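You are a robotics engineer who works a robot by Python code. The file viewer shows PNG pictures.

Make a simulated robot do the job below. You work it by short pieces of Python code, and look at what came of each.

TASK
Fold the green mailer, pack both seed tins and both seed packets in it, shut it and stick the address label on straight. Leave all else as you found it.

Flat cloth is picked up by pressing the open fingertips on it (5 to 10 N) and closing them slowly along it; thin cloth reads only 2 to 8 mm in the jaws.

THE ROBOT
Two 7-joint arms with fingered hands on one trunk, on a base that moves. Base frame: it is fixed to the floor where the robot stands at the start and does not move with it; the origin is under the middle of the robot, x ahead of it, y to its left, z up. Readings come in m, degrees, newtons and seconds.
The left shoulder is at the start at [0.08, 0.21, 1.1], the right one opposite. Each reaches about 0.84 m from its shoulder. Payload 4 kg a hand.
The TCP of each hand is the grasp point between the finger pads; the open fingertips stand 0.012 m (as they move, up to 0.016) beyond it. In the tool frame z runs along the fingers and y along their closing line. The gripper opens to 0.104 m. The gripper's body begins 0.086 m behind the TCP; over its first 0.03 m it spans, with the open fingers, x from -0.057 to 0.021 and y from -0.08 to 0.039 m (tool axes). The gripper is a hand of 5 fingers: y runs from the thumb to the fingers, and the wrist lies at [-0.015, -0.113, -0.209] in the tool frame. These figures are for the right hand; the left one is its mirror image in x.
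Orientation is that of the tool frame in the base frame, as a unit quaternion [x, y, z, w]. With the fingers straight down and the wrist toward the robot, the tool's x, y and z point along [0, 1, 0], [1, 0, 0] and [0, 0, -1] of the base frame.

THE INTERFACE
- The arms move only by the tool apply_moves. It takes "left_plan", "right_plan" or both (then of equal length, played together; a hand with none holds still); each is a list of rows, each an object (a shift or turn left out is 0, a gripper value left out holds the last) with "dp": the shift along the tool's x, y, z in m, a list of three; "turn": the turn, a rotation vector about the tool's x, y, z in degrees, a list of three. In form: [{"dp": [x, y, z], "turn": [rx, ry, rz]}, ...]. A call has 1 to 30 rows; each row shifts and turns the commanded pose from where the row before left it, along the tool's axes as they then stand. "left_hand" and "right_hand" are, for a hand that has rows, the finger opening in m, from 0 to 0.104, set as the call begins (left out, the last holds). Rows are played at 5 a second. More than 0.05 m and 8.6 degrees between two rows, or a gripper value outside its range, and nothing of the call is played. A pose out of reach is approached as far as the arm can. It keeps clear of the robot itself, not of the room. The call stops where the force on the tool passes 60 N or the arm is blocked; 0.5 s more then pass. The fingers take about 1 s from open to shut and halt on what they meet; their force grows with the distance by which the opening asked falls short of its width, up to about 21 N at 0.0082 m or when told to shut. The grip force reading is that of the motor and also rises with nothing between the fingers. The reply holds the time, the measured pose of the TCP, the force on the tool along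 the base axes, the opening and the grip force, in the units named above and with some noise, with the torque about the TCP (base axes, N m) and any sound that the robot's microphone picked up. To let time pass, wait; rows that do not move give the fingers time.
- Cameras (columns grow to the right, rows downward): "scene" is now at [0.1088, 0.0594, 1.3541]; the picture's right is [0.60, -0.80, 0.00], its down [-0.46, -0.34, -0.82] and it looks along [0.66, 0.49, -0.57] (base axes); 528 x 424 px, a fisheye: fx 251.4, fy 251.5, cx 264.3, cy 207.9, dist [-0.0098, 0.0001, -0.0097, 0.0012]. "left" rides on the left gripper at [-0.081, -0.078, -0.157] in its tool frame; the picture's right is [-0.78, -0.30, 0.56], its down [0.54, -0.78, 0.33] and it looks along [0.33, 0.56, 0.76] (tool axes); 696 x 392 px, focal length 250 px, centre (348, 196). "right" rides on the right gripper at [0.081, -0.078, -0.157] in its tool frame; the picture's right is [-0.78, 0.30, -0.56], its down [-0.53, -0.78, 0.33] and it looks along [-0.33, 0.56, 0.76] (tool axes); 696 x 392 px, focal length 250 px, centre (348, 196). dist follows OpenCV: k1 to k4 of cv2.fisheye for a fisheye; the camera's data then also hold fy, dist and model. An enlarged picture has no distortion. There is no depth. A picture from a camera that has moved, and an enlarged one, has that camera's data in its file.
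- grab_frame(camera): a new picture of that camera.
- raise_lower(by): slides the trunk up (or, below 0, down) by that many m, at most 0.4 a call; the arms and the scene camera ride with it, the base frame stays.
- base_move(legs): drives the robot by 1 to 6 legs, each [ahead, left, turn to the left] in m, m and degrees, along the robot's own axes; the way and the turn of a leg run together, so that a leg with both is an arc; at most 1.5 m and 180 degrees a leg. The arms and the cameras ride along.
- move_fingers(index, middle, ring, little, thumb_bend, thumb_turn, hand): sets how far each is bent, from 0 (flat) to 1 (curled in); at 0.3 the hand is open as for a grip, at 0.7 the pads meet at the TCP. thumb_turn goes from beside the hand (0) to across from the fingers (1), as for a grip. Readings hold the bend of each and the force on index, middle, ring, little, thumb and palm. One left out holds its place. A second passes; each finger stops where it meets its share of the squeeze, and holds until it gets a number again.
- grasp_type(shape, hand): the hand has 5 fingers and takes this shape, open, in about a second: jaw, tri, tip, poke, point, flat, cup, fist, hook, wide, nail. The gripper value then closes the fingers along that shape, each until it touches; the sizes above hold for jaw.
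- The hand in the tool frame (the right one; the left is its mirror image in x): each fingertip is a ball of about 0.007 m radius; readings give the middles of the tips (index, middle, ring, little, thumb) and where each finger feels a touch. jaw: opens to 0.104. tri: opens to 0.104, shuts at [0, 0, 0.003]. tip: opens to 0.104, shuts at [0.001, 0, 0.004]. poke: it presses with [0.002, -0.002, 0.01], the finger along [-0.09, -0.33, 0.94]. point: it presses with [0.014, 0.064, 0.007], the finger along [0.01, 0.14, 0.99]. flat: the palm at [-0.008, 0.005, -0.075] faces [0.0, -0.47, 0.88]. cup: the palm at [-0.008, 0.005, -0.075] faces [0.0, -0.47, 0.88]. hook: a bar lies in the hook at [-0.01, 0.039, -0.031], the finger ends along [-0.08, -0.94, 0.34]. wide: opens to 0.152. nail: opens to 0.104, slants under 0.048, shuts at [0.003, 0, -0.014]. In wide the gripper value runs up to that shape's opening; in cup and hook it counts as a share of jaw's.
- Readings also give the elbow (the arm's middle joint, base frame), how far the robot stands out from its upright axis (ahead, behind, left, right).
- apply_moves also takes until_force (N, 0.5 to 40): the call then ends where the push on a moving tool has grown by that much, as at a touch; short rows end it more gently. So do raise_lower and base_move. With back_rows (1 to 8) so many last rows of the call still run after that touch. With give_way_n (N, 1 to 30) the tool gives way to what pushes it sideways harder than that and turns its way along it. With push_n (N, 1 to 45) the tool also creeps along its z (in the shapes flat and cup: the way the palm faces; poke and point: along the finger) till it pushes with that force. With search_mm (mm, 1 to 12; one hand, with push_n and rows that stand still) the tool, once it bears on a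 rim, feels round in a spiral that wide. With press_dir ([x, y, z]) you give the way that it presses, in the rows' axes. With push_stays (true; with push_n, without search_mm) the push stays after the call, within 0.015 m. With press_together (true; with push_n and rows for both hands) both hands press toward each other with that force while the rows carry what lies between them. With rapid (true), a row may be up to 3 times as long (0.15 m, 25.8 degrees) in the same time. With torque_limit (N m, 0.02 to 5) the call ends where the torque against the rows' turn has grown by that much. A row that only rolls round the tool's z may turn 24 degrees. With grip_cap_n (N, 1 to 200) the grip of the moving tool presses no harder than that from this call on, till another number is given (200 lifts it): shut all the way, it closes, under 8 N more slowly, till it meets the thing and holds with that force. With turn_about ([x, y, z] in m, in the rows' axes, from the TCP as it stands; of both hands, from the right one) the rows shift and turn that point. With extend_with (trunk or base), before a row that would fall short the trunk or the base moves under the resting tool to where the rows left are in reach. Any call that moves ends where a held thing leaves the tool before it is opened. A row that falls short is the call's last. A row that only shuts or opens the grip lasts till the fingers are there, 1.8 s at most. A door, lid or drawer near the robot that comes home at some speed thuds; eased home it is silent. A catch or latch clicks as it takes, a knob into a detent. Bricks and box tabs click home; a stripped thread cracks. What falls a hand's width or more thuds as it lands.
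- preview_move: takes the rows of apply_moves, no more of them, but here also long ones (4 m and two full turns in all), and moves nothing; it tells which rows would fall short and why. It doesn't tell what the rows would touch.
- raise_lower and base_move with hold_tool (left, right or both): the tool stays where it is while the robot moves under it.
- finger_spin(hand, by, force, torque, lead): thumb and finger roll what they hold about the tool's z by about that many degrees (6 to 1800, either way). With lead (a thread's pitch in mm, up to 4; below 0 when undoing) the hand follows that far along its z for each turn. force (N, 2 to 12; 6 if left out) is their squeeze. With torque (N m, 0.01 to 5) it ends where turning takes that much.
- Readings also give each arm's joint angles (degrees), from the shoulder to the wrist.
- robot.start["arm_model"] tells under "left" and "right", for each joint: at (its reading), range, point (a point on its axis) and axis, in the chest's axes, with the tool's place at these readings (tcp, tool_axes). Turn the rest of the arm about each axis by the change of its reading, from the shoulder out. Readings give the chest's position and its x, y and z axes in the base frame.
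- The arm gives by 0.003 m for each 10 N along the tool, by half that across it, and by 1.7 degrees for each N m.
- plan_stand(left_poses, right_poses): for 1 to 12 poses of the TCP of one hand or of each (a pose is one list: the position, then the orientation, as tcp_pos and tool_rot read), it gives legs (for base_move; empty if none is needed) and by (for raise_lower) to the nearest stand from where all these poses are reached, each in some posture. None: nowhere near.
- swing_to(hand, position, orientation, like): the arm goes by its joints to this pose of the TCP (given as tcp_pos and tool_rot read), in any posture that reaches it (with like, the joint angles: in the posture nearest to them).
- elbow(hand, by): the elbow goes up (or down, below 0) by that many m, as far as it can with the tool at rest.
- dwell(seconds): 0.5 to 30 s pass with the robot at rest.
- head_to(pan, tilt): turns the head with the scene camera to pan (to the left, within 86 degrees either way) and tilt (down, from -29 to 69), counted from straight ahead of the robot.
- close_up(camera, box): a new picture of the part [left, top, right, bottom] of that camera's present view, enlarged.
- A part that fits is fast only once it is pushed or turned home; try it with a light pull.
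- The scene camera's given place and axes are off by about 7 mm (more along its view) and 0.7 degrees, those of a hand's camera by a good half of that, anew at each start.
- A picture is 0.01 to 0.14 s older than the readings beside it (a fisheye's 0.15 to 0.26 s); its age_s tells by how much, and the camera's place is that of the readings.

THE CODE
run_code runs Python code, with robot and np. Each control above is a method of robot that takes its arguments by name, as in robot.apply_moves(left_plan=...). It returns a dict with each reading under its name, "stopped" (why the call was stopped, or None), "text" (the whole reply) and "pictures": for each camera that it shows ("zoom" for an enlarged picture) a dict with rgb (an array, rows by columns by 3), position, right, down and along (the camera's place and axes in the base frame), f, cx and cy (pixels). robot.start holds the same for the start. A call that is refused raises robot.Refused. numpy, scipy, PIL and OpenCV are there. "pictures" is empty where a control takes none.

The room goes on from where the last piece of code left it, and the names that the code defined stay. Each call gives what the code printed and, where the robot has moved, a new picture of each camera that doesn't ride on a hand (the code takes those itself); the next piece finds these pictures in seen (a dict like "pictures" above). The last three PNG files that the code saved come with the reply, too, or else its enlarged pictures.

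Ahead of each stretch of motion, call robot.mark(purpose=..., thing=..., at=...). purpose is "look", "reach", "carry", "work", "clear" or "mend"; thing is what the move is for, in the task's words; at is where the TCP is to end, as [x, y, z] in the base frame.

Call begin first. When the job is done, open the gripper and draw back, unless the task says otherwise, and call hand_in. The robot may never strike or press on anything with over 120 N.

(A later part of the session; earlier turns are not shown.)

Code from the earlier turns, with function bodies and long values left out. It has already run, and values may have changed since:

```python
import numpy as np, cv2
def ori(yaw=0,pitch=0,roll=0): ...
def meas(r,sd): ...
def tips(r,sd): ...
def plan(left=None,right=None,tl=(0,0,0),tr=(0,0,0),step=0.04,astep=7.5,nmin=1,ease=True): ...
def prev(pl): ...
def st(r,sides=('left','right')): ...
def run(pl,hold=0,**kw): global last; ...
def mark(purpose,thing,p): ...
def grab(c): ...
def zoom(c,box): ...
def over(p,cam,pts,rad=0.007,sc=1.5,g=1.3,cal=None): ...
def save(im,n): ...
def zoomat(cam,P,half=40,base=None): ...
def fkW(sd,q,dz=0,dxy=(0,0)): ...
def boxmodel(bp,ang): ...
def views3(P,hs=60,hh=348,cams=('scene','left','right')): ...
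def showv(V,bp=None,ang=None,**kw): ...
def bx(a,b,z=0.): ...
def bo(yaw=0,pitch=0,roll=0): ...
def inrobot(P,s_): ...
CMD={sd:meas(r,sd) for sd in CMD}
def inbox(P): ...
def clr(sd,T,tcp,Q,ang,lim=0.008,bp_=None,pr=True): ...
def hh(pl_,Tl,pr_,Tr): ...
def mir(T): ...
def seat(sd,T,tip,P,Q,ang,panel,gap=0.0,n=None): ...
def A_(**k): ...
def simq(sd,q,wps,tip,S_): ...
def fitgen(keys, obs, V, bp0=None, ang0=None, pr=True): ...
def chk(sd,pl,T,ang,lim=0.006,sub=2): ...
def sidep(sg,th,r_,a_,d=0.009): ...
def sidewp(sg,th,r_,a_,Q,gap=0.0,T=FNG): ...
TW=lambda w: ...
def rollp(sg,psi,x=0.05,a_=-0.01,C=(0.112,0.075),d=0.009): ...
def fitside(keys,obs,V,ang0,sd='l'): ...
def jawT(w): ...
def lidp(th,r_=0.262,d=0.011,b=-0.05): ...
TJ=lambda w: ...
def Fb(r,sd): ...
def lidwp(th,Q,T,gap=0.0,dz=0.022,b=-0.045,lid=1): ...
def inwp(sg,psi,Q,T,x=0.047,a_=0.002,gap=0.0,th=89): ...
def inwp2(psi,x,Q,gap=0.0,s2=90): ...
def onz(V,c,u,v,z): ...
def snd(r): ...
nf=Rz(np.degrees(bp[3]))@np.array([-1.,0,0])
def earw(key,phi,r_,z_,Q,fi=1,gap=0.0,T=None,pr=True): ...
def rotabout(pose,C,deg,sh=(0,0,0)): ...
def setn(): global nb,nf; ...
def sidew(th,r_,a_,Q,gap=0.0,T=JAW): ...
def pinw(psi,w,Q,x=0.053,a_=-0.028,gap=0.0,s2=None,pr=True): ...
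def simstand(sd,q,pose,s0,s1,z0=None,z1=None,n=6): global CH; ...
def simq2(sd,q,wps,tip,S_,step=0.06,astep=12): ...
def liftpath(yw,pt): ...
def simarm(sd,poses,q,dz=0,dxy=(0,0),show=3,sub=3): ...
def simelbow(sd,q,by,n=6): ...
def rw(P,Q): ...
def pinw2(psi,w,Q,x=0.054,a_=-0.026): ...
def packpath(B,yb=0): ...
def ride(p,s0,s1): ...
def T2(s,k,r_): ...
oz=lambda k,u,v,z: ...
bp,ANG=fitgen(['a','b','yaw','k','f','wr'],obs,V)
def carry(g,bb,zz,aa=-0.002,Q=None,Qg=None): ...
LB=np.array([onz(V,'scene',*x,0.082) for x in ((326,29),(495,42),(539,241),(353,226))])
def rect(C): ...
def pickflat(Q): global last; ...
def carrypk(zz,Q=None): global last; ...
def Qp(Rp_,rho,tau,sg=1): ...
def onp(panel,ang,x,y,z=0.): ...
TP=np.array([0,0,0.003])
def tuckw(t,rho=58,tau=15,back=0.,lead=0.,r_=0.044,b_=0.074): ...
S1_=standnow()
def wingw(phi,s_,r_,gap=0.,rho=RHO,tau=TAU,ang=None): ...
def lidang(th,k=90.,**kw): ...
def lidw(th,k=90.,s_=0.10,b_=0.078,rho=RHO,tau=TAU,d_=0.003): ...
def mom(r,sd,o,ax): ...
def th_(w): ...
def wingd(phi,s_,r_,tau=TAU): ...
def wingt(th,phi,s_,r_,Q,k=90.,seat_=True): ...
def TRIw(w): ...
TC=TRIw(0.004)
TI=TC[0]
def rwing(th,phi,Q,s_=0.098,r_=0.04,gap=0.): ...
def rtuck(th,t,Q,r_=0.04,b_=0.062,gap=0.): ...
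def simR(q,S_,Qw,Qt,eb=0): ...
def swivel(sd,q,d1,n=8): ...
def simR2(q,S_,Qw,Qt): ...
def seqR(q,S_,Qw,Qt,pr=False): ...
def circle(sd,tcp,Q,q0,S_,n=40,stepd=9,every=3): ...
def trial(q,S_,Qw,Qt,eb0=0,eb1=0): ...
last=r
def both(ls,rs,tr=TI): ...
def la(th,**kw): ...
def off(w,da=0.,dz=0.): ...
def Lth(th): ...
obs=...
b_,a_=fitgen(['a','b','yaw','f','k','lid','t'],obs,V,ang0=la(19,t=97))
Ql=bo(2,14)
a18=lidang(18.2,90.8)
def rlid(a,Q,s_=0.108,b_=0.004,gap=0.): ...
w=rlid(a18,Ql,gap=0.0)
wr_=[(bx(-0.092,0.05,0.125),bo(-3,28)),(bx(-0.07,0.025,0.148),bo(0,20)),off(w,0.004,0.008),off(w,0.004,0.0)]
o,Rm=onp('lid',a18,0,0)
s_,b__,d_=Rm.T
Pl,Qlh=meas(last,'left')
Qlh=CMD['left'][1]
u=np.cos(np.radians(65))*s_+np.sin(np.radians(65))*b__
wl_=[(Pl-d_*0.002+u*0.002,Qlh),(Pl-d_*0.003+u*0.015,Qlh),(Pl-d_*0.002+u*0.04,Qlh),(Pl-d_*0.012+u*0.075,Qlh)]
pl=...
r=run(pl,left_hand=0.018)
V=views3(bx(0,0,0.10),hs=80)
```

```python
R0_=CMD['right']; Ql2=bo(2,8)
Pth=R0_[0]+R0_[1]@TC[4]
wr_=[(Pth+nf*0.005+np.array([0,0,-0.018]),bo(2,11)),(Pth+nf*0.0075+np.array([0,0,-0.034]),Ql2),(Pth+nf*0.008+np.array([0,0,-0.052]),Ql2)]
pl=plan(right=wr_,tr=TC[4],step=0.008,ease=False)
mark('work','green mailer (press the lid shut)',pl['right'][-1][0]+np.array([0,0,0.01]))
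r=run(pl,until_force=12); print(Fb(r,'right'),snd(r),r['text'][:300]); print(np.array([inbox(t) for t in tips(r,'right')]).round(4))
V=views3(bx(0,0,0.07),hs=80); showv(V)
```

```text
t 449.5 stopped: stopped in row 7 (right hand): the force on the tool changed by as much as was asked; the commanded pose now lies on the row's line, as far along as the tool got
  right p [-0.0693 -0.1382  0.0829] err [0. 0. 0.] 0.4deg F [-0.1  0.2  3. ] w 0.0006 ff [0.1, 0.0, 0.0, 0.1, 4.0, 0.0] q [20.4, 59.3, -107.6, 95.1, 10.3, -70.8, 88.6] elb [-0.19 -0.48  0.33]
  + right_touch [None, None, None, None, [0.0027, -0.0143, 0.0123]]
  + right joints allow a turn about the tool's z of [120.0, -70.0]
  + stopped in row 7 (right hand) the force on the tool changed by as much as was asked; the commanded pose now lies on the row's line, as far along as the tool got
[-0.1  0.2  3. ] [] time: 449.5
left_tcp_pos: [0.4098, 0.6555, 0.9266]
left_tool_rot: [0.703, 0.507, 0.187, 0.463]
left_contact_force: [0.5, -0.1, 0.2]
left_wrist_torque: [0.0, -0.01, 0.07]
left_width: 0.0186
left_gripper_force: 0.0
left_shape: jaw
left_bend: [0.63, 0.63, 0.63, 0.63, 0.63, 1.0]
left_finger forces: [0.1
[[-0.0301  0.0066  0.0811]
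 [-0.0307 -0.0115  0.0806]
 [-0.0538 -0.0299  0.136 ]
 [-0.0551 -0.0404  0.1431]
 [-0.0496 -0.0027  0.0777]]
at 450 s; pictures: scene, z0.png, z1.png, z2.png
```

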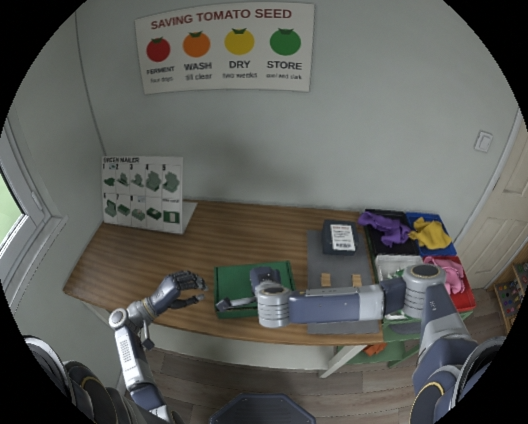

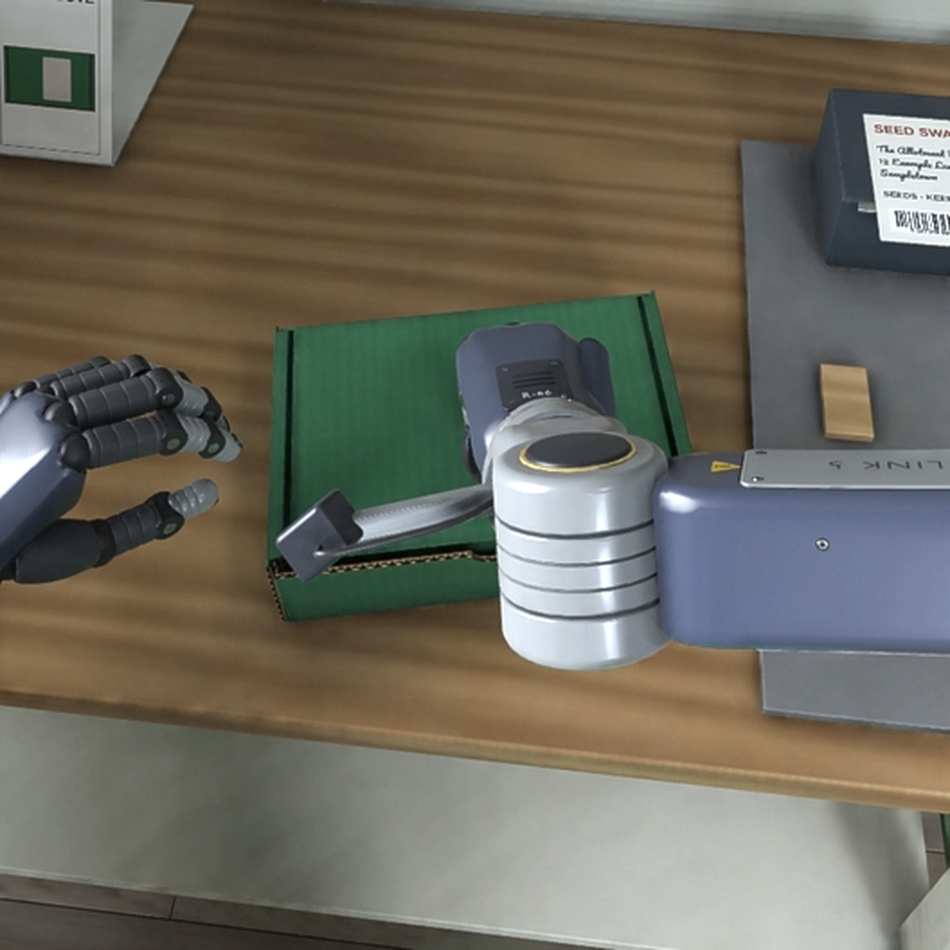

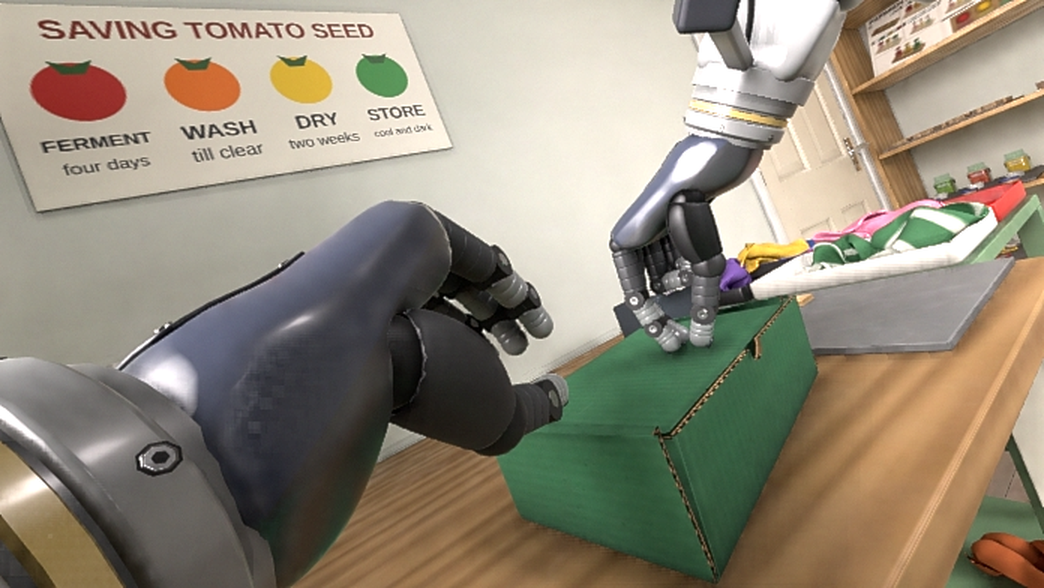

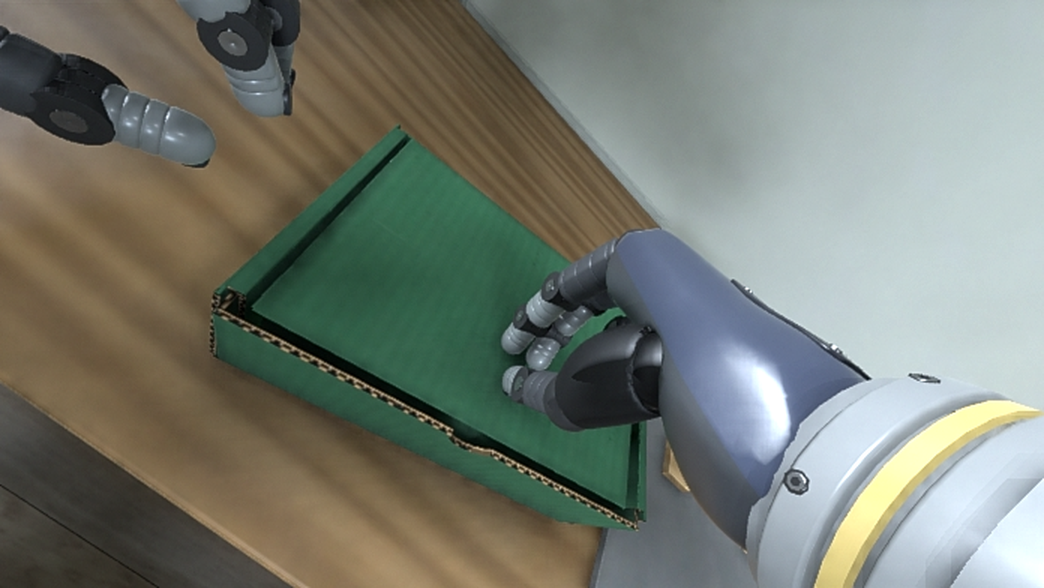

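```python
R0_=CMD['right']
pl=plan(right=[(R0_[0]+np.array([0,0,0.012]),R0_[1]),(R0_[0]+np.array([0,-0.012,0.04]),bo(0,13))],step=0.015,ease=False)
mark('clear','green mailer (lid)',pl['right'][-1][0])
r=run(pl); print(Fb(r,'right'),snd(r))
V=views3(bx(0,0,0.07),hs=80); showv(V)
```

```text
t 450.6 stopped: None
  right p [-0.0701 -0.1519  0.1211] err [-0.8 -1.8 -1.8] 0.5deg F [ 0.8  0.4 -0.6] w 0.0012 ff [0.0, 0.1, 0.0, 0.0, 0.0, 0.0] q [22.8, 61.1, -107.8, 102.4, 6.3, -77.3, 91.3] elb [-0.19 -0.49  0.34]
  + right joints allow a turn about the tool's z of [100.0, -360.0]
[ 0.9  0.2 -0.6] []
at 451 s; pictures: scene, z0.png, z1.png, z2.png
```

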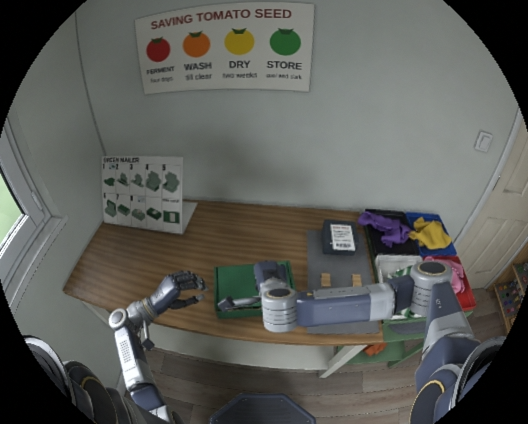

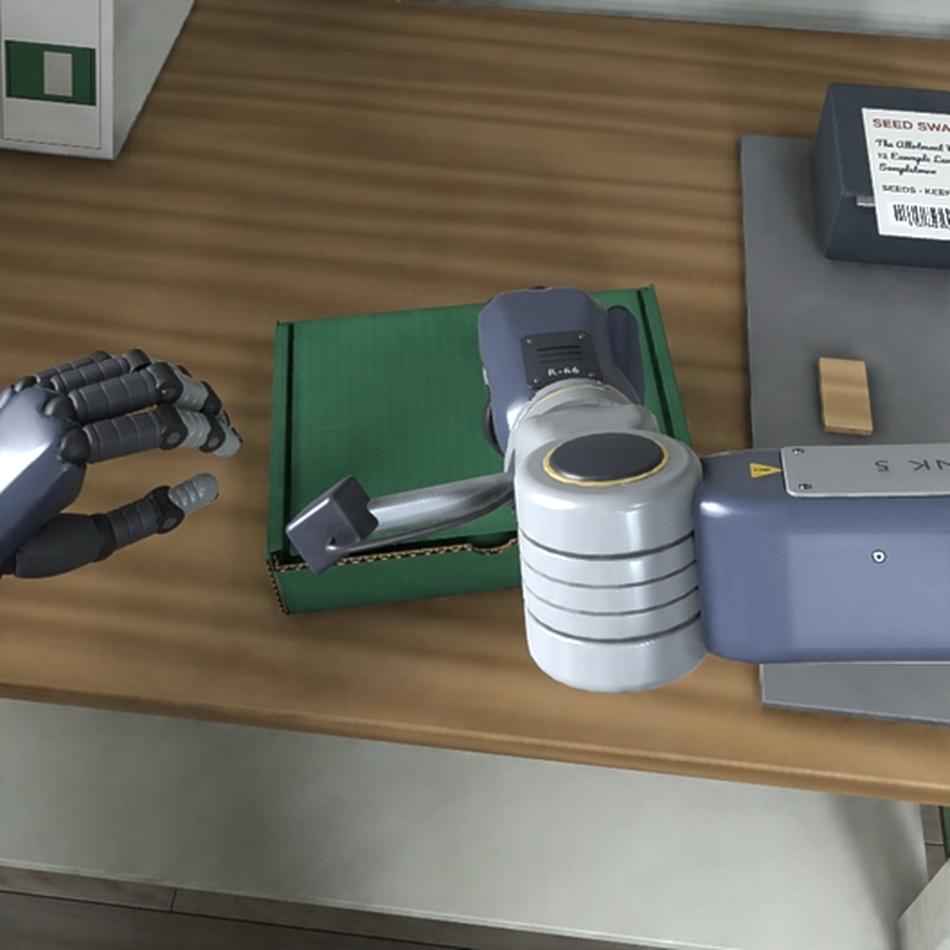

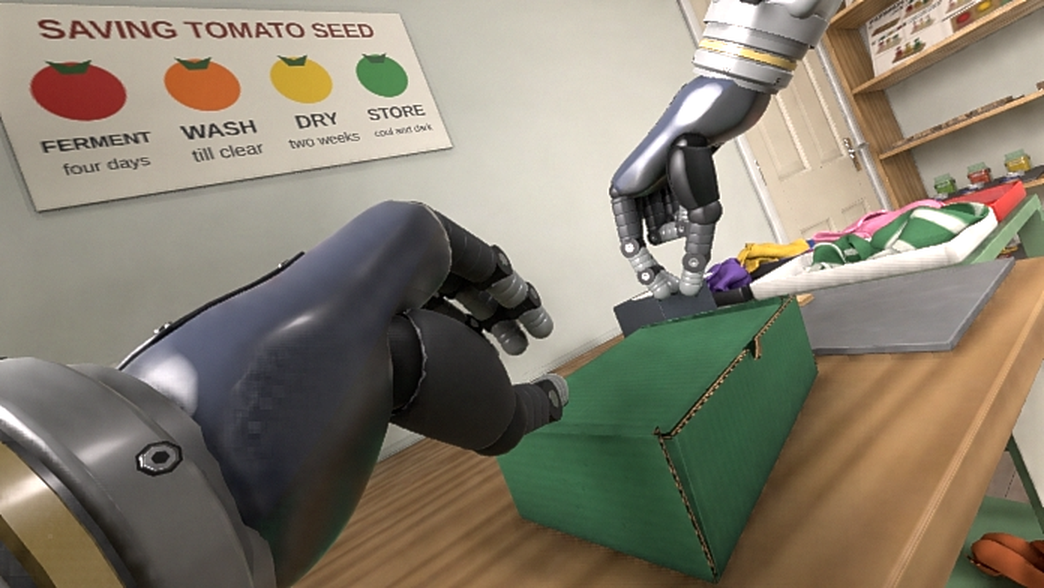

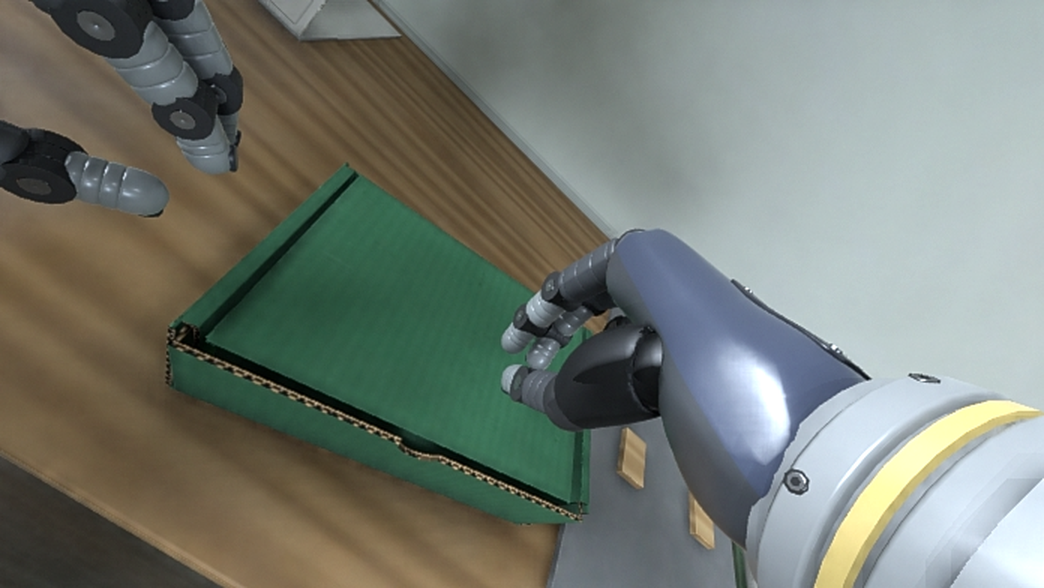

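```python
z=zoomat('scene',(0.165,-0.40,0.07),22); save(over(z,'scene',[],sc=1.8,g=1.3),'z0.png'); ZL=z
z=zoomat('scene',(0.2,0.28,0.06),30); save(over(z,'scene',[],sc=1.8,g=1.4),'z1.png')
z=zoom('left',[380,170,520,250]); save(over(z,'left',[],sc=1.5,g=1.6),'z2.png'); print(LB)
```

```text
[[ 0.22723489 -0.36638535  0.082     ]
 [ 0.22736364 -0.4433641   0.082     ]
 [ 0.11184224 -0.44237028  0.082     ]
 [ 0.11143548 -0.3658581   0.082     ]]
at 451 s; pictures: z0.png, z1.png, z2.png
```

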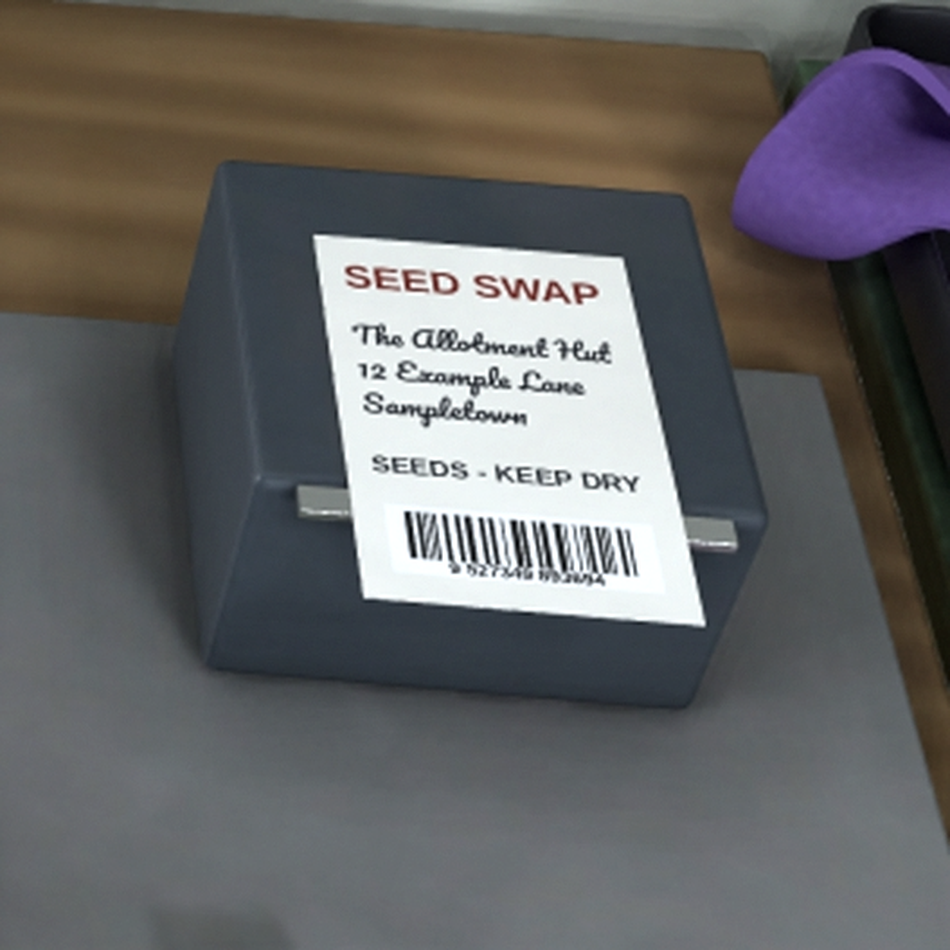

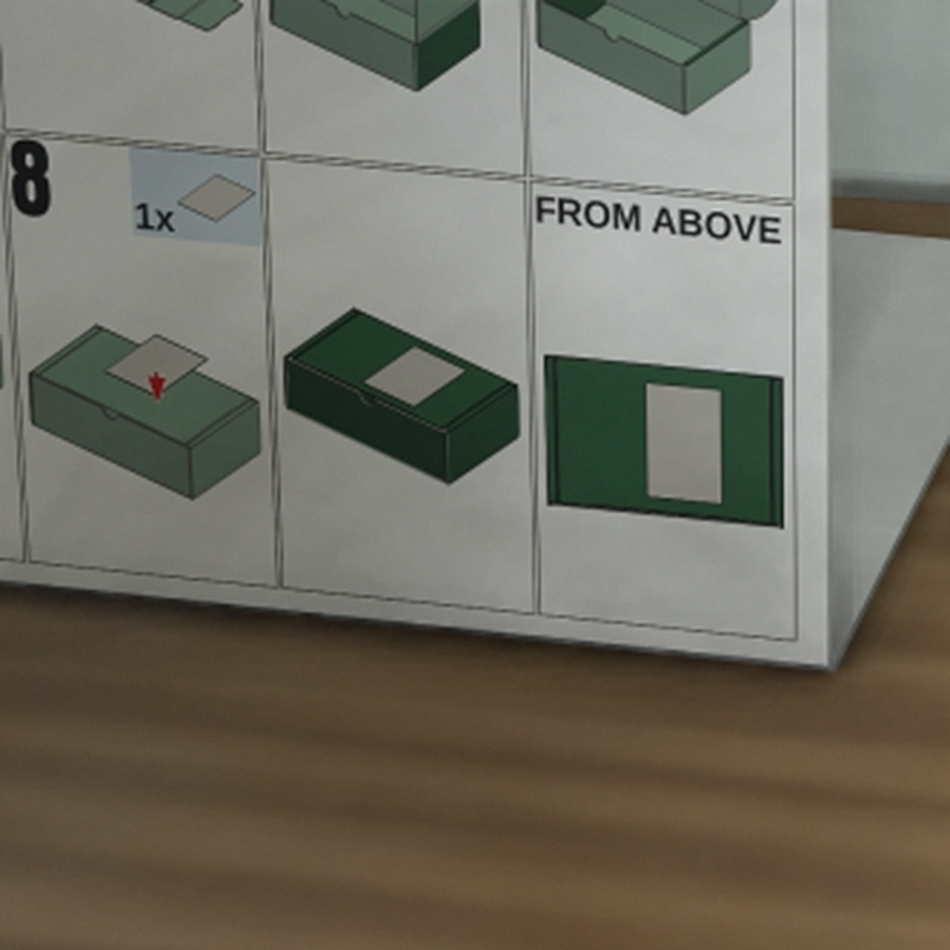

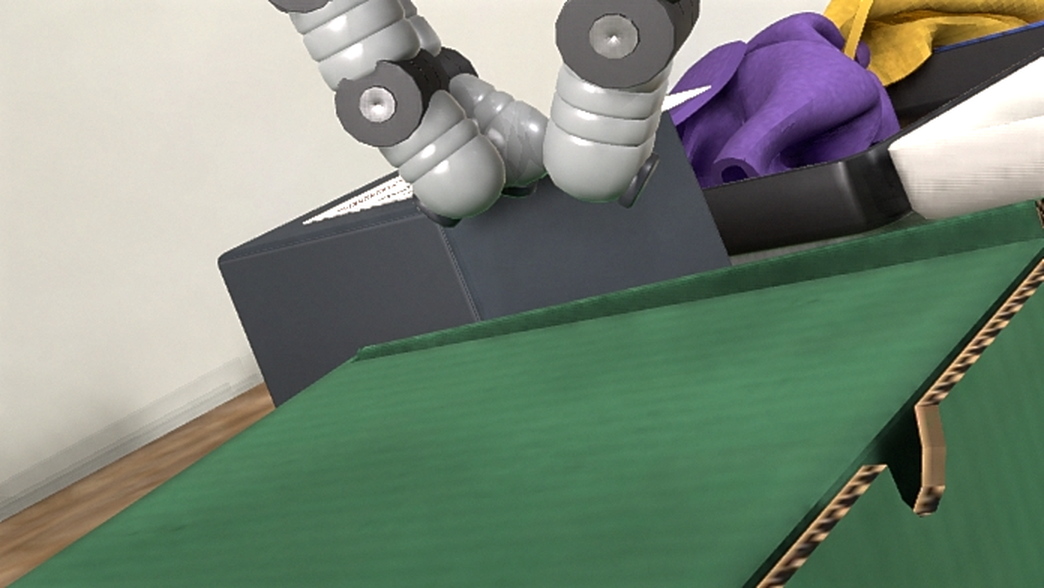

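```python
obs=[(('front',2),'scene',270,556),(('front',3),'scene',286,613),(('front',2),'right',170,338),(('front',3),'right',169,385),(('front',1),'right',583,518),(('front',2),'left',662,440),(('front',3),'left',716,580),(('front',0),'left',818,368),(('front',1),'left',792,297),(('back',2),'scene',276,322),(('back',1),'scene',655,286),(('back',2),'right',346,165),(('lid',2),'right',206,341),(('lid',1),'right',571,503),(('lid',3),'right',356,174)]
b_,a_=fitgen(['a','b','yaw','f','k','lid'],obs,V,ang0=A_(k=88,lid=93,t=85,wl=88,wr=88)); bp[:]=b_; ANG.update(a_); setn()
print([inbox(p).round(4) for p in boxmodel(bp,ANG)[0]['lid']])
qR=np.array(last['right_joint angles'])
PL=np.array([0.1255,-0.404,0.082])
for eb in (0,-0.08):
    q=simelbow('right',qR,eb,3) if eb else qR
    q,s_=simq('right',q,[(np.array([-0.02,-0.30,0.16]),ori(5,35)),(PL+[-0.055,0,0.008],ori(0,57)),(PL,ori(0,57))],TP,S1_); print('pick',s_,inrobot(fkW('right',q)[2][3],S1_).round(2))
    for pt in (57,70):
        q2,s_=simq('right',q,[(PL+[-0.03,0,0.06],ori(0,57)),(bx(-0.02,-0.12,0.17),bo(-3,pt)),(bx(-0.04,-0.019,0.15),bo(0,pt)),(bx(-0.042,-0.019,0.095),bo(0,57))],TP,S1_); print('  place',pt,s_,inrobot(fkW('right',q2)[2][3],S1_).round(2))
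```

```text
{'a': -36.7, 'b': -120.5, 'yaw': 12.8, 'f': 87.1, 'k': 93.5, 'lid': 88.2} res [2.7, 1.0, 3.0, 0.4, 2.3, 1.8, 0.7, 3.3, 1.7, 2.1, 1.4, 1.2, 1.5, 1.5, 2.3]
[array([ 0.07  , -0.107 ,  0.0739]), array([-0.0734, -0.107 ,  0.0695]), array([-0.0734,  0.107 ,  0.0695]), array([0.07  , 0.107 , 0.0739])]
pick ey0.35 err0.000 q4min61 marg10 q[  46.   55. -129.   61.  -62.  -63.  148.] [ 0.25 -0.41  0.32]
  place 57 ey0.32 err0.000 q4min67 marg12 q[  30.   35. -127.   82.  -67.  -83.  118.] [ 0.23 -0.32  0.24]
  place 70 ey0.32 err0.000 q4min67 marg10 q[  33.   33. -126.   82.  -70.  -80.  117.] [ 0.22 -0.32  0.23]
pick ey0.34 err0.000 q4min61 marg20 q[  55.   44. -112.   61.  -82.  -51.  143.] [ 0.19 -0.4   0.26]
  place 57 ey0.31 err0.000 q4min67 marg16 q[  58.   18. -128.   82.  -90.  -63.  114.] [ 0.12 -0.31  0.19]
  place 70 ey0.31 err0.000 q4min67 marg14 q[  61.   17. -129.   82.  -91.  -61.  114.] [ 0.12 -0.31  0.19]
at 451 s; pictures: none, as the robot has not moved
```

```python
QL=ori(0,57)
wr_=[(np.array([-0.03,-0.28,0.155]),ori(6,33)),(np.array([0.035,-0.39,0.112]),ori(1,52)),(PL+[-0.05,0,0.003],QL)]
pl=plan(right=wr_,tr=TP); chk('right',pl,TRIw(0.03),ANG,0.03); r=prev(pl)
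if 'every row' in r['text']:
    mark('reach','address label',PL)
    r=run(pl,right_hand=0.03); print(tips(r,'right').round(3))
    V={'scene':zoomat('scene',(0.15,-0.40,0.07),30),'right':grab('right')}
    save(over(V['scene'],'scene',list(LB),rad=0.001,sc=1.8,g=1.3),'z0.png'); save(over(V['right'],'right',list(LB),rad=0.001,sc=1.5,g=1.3),'z1.png')
```

```text
right 10 rows {}
10 rows: every row is in reach
right fingertips at the last pose, as now bent (base frame): [[0.748, 0.357, 0.893], [0.754, 0.34, 0.892], [0.707, 0.303, 0.911], [0.705, 0.291, 0.914], [0.742, 0.345, 0.877]]
t 453.7 stopped: None
  right p [ 0.0717 -0.4051  0.0863] err [-1.3 -1.1 -0.3] 0.2deg F [-0.5  0.   0.6] w 0.0265 ff [0.1, 0.0, 0.1, 0.0, 0.1, 0.0] q [59.3, 50.6, -129.7, 71.9, -71.2, -63.3, 141.7] elb [-0.31 -0.6   0.3 ]
  + right joints allow a turn about the tool's z of [310.0, -130.0]
[[ 0.087 -0.397  0.103]
 [ 0.087 -0.414  0.102]
 [ 0.022 -0.431  0.11 ]
 [ 0.015 -0.441  0.113]
 [ 0.062 -0.405  0.065]]
at 454 s; pictures: scene, z0.png, z1.png
```

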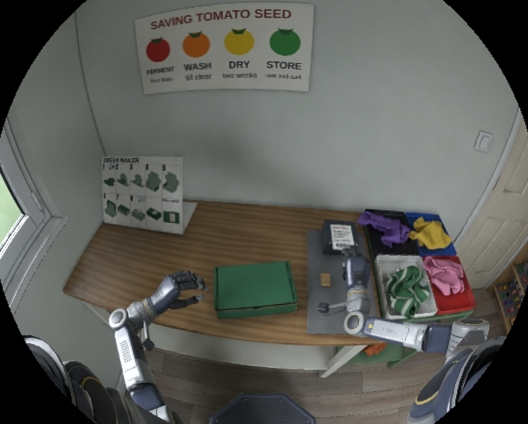

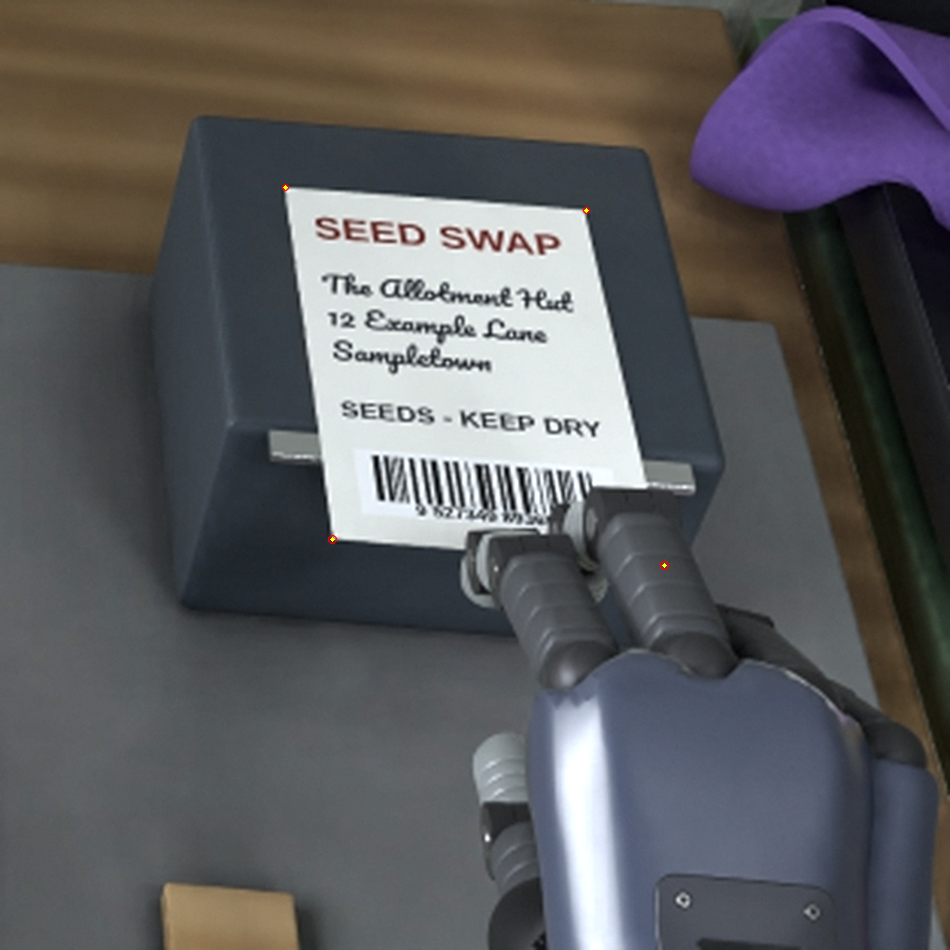

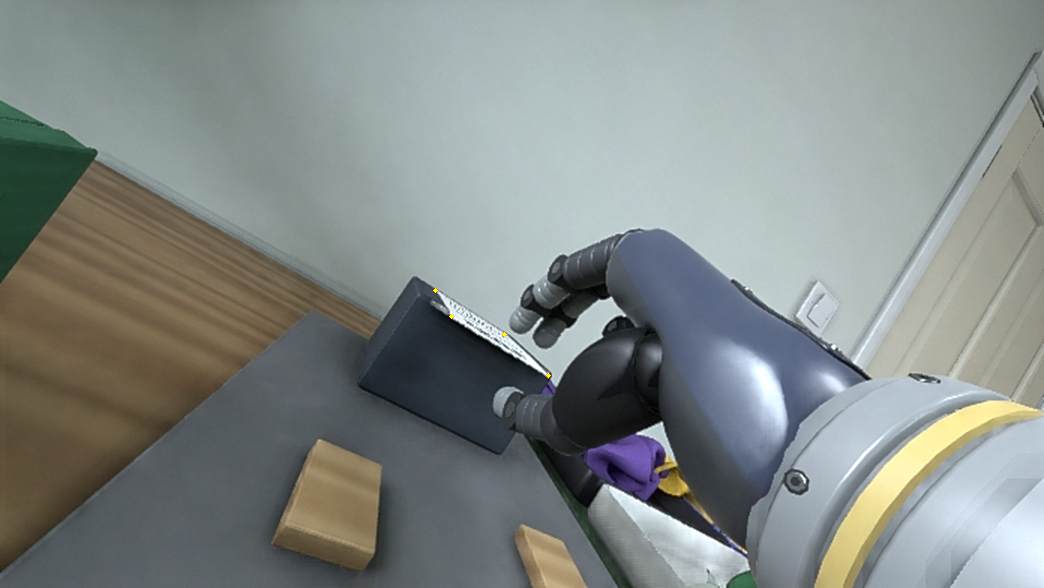

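```python
PL=np.array([0.1275,-0.4035,0.0822])
r=run(plan(right=[(PL,QL)],tr=TP,step=0.018)); print(tips(r,'right').round(4))
r=robot.apply_moves(right_plan=[{}],right_hand=0.0,grip_cap_n=10); last=r; st(r,['right']); print(tips(r,'right').round(4),snd(r))
V={'scene':zoomat('scene',(0.15,-0.40,0.07),30),'right':zoomat('right',(0.14,-0.404,0.08),110)}
save(over(V['scene'],'scene',list(LB),rad=0.001,sc=1.8,g=1.3),'z0.png'); save(over(V['right'],'right',list(LB),rad=0.001,sc=1.5,g=1.3),'z1.png')
```

```text
t 454.8 stopped: None
  right p [ 0.1222 -0.4062  0.084 ] err [-2.7 -2.7  0.2] 0.3deg F [-0.9  0.7  0.8] w 0.0265 ff [0.0, 0.0, 0.1, 0.0, 0.1, 0.0] q [50.4, 51.0, -122.3, 61.4, -70.0, -58.4, 145.9] elb [-0.28 -0.58  0.3 ]
  + right joints allow a turn about the tool's z of [310.0, -130.0]
[[ 0.1372 -0.3977  0.1003]
 [ 0.1375 -0.4151  0.0996]
 [ 0.0721 -0.4321  0.1074]
 [ 0.0656 -0.4425  0.1109]
 [ 0.1129 -0.4056  0.0632]]
t 456.5 stopped: None
  right p [ 0.123  -0.4062  0.0869] err [-2.  -2.7  3.1] 0.5deg F [0.8 0.  4.8] w 0.0008 ff [7.8, 5.2, 0.0, 0.1, 6.9, 0.0] q [50.2, 51.0, -122.1, 61.3, -70.1, -58.7, 146.0] elb [-0.28 -0.58  0.3 ]
  + left_mean force [0.03, -0.27, 0.11]
  + right_mean force [-0.29, -0.12, 1.58]
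  + right_touch [[0.0104, 0.0031, 0.0058], [-0.0075, 0.0031, 0.0076], None, None, [0.0003, -0.0016, -0.0039]]
  + right joints allow a turn about the tool's z of [310.0, -130.0]
[[ 0.1293 -0.3976  0.0902]
 [ 0.1302 -0.4155  0.0911]
 [ 0.0693 -0.4316  0.1129]
 [ 0.0637 -0.4429  0.1148]
 [ 0.1218 -0.4071  0.081 ]] []
at 456 s; pictures: scene, z0.png, z1.png
```

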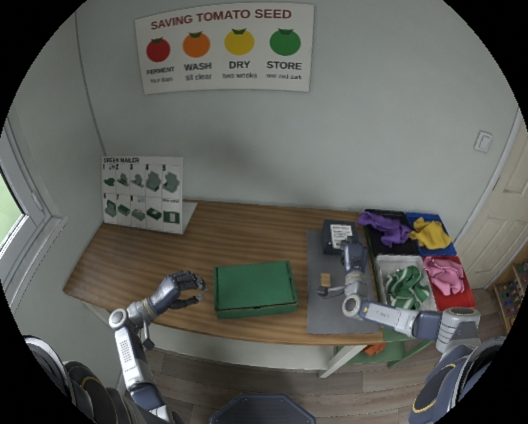

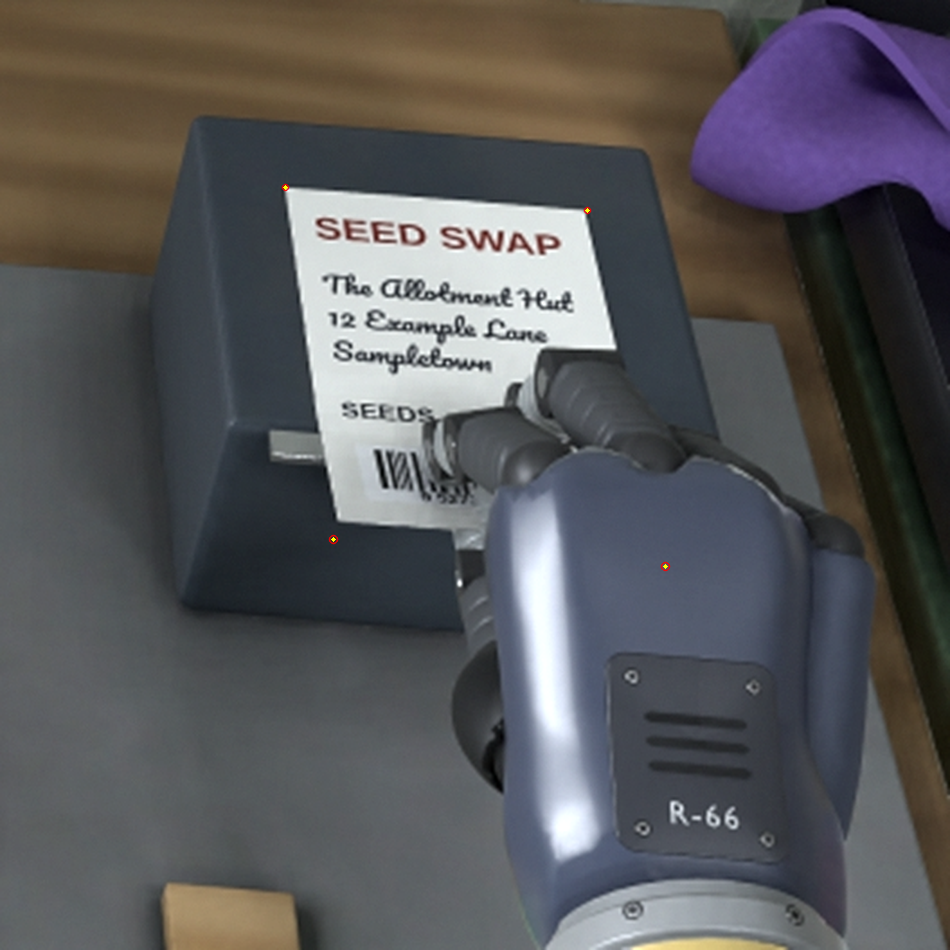

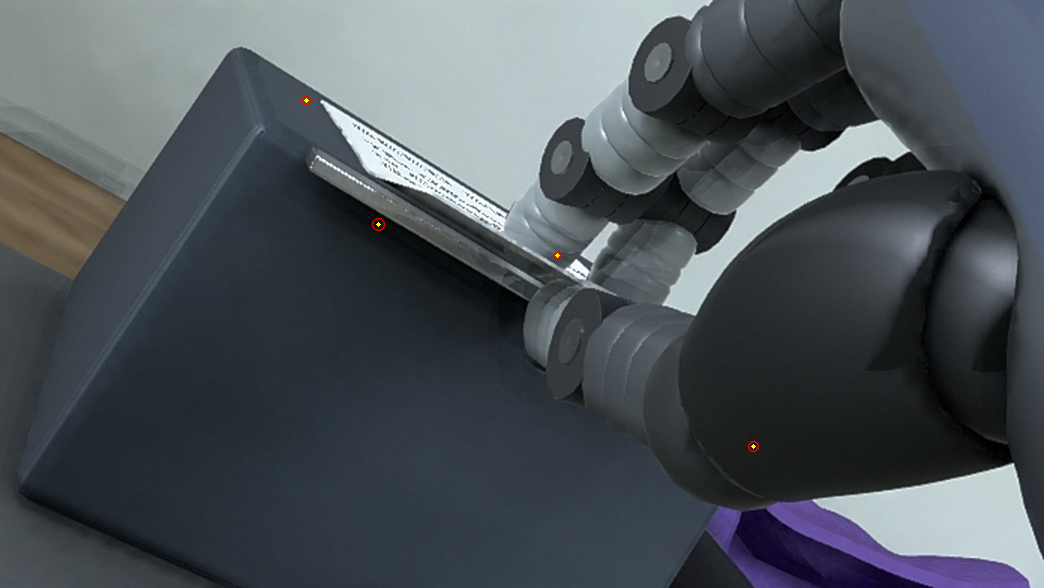

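```python
mark('carry','address label',bx(-0.04,-0.019,0.1))
pl=plan(right=[(PL+[0.002,0,0.015],QL),(PL+[0.005,0,0.032],ori(0,60))],tr=TP,step=0.008,ease=False)
r=run(pl,until_force=12); print(tips(r,'right').round(4),snd(r))
V={'scene':zoomat('scene',(0.15,-0.40,0.09),30),'right':zoomat('right',(0.15,-0.404,0.1),130)}
save(over(V['scene'],'scene',list(LB),rad=0.001,sc=1.8,g=1.3),'z0.png'); save(over(V['right'],'right',[],rad=0.001,sc=1.5,g=1.3),'z1.png')
z=zoomat('left',(0.15,-0.404,0.1),70); save(over(z,'left',[],sc=1.5,g=1.6),'z2.png')
```

```text
t 458.4 stopped: None
  right p [ 0.1287 -0.4051  0.1169] err [-1.2 -1.6  1.2] 0.4deg F [-0.9 -0.5 -0.6] w 0.0005 ff [4.2, 3.7, 0.1, 0.0, 7.8, 0.1] q [51.6, 52.9, -120.9, 64.9, -70.5, -59.3, 144.1] elb [-0.28 -0.59  0.3 ]
  + right_touch [[0.0088, -0.0002, 0.0031], [-0.0081, 0.0015, 0.0033], None, None, [0.0002, -0.0002, 0.002]]
  + right joints allow a turn about the tool's z of [310.0, -130.0]
[[ 0.1344 -0.3957  0.1192]
 [ 0.1336 -0.4141  0.121 ]
 [ 0.07   -0.4287  0.1447]
 [ 0.0646 -0.4421  0.1463]
 [ 0.1291 -0.4044  0.1109]] []
at 458 s; pictures: scene, z0.png, z1.png, z2.png
```

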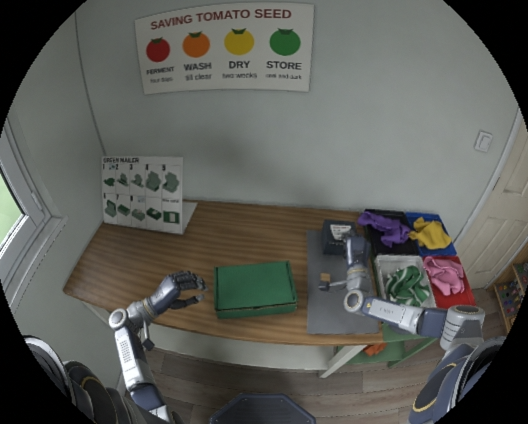

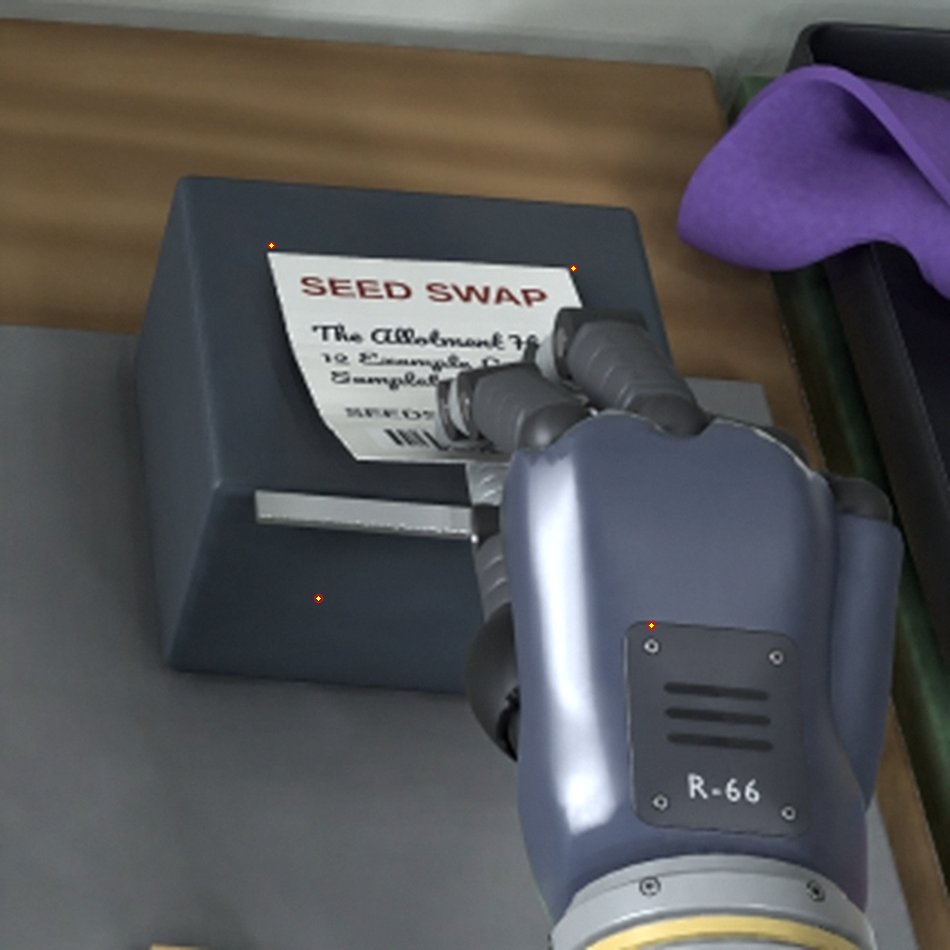

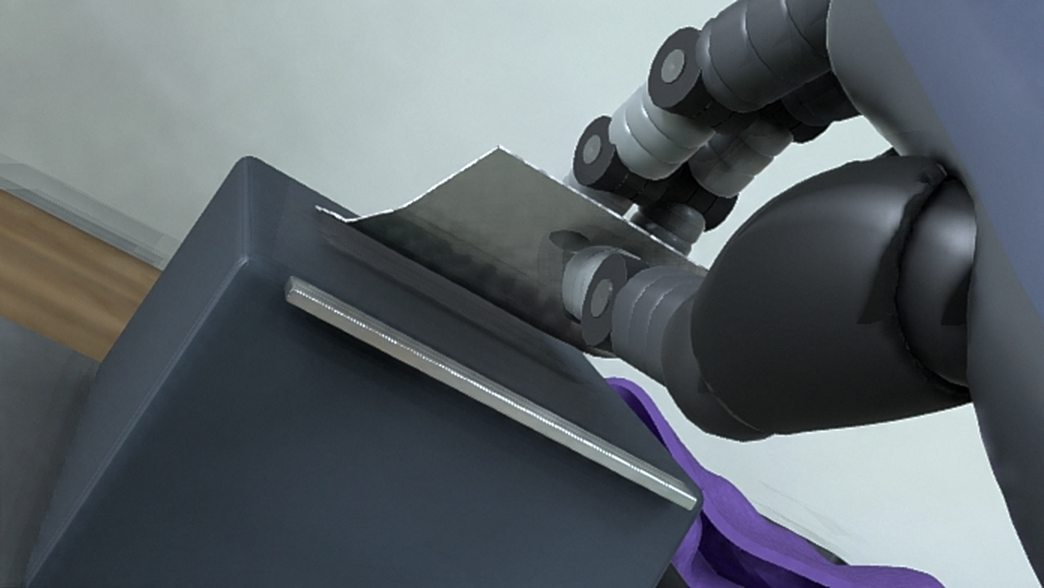

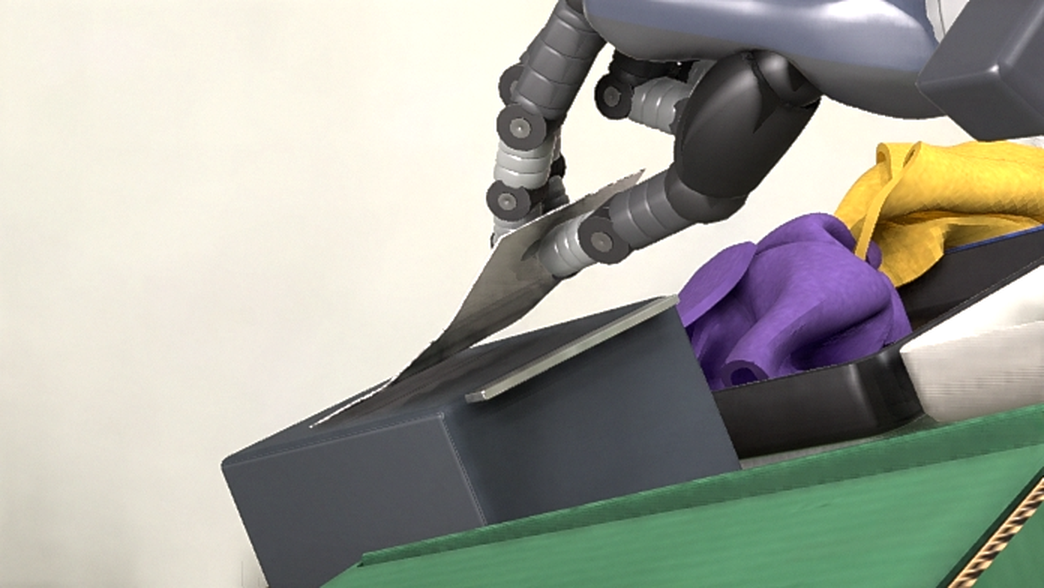

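```python
Qc=bo(0,62)
wr_=[(PL+[-0.005,0.005,0.075],ori(0,61)),(np.array([0.04,-0.30,0.185]),ori(6,62)),(bx(-0.038,-0.03,0.175),Qc),(bx(-0.04,-0.017,0.163),Qc)]
pl=plan(right=wr_,tr=TP,step=0.032); print(simq('right',np.array(last['right_joint angles']),wr_,TP,S1_)[1],hh(meas(last,'left'),mir(jawT(0.018)),pl['right'][-1],TC)); r=prev(pl)
if 'every row' in r['text']:
    r=run(pl); print(np.array([inbox(t) for t in tips(r,'right')]).round(4),snd(r))
    V={'scene':zoomat('scene',bx(0,-0.01,0.09),55),'left':zoomat('left',bx(0,-0.02,0.11),150),'right':zoomat('right',bx(0,-0.02,0.11),220)}; showv(V)
```

```text
ey0.33 err0.000 q4min69 marg19 q[  39.   32. -124.   91.  -76.  -78.  109.] ('r7', 't5', 121)
13 rows: every row is in reach
right fingertips at the last pose, as now bent (base frame): [[0.507, 0.537, 0.968], [0.518, 0.522, 0.969], [0.474, 0.471, 0.991], [0.476, 0.459, 0.992], [0.507, 0.526, 0.96]]
t 461.9 stopped: None
  right p [-0.0732 -0.1475  0.1651] err [ 1.3 -1.   0.7] 0.4deg F [-0.2 -1.7  0. ] w 0.0 ff [3.6, 3.9, 0.0, 0.1, 7.7, 0.0] q [40.5, 31.6, -124.4, 91.5, -77.0, -77.2, 108.8] elb [-0.31 -0.51  0.23]
  + right_touch [[0.0077, -0.0005, 0.0031], [-0.0082, -0.0001, 0.002], None, None, [-0.0002, 0.0001, 0.0015]]
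  + right joints allow a turn about the tool's z of [110.0, -160.0]
[[-0.0359 -0.0101  0.1673]
 [-0.0368 -0.0272  0.1693]
 [-0.101  -0.0426  0.1913]
 [-0.1072 -0.0546  0.1928]
 [-0.0426 -0.0193  0.1581]] []
at 462 s; pictures: scene, z0.png, z1.png, z2.png
```

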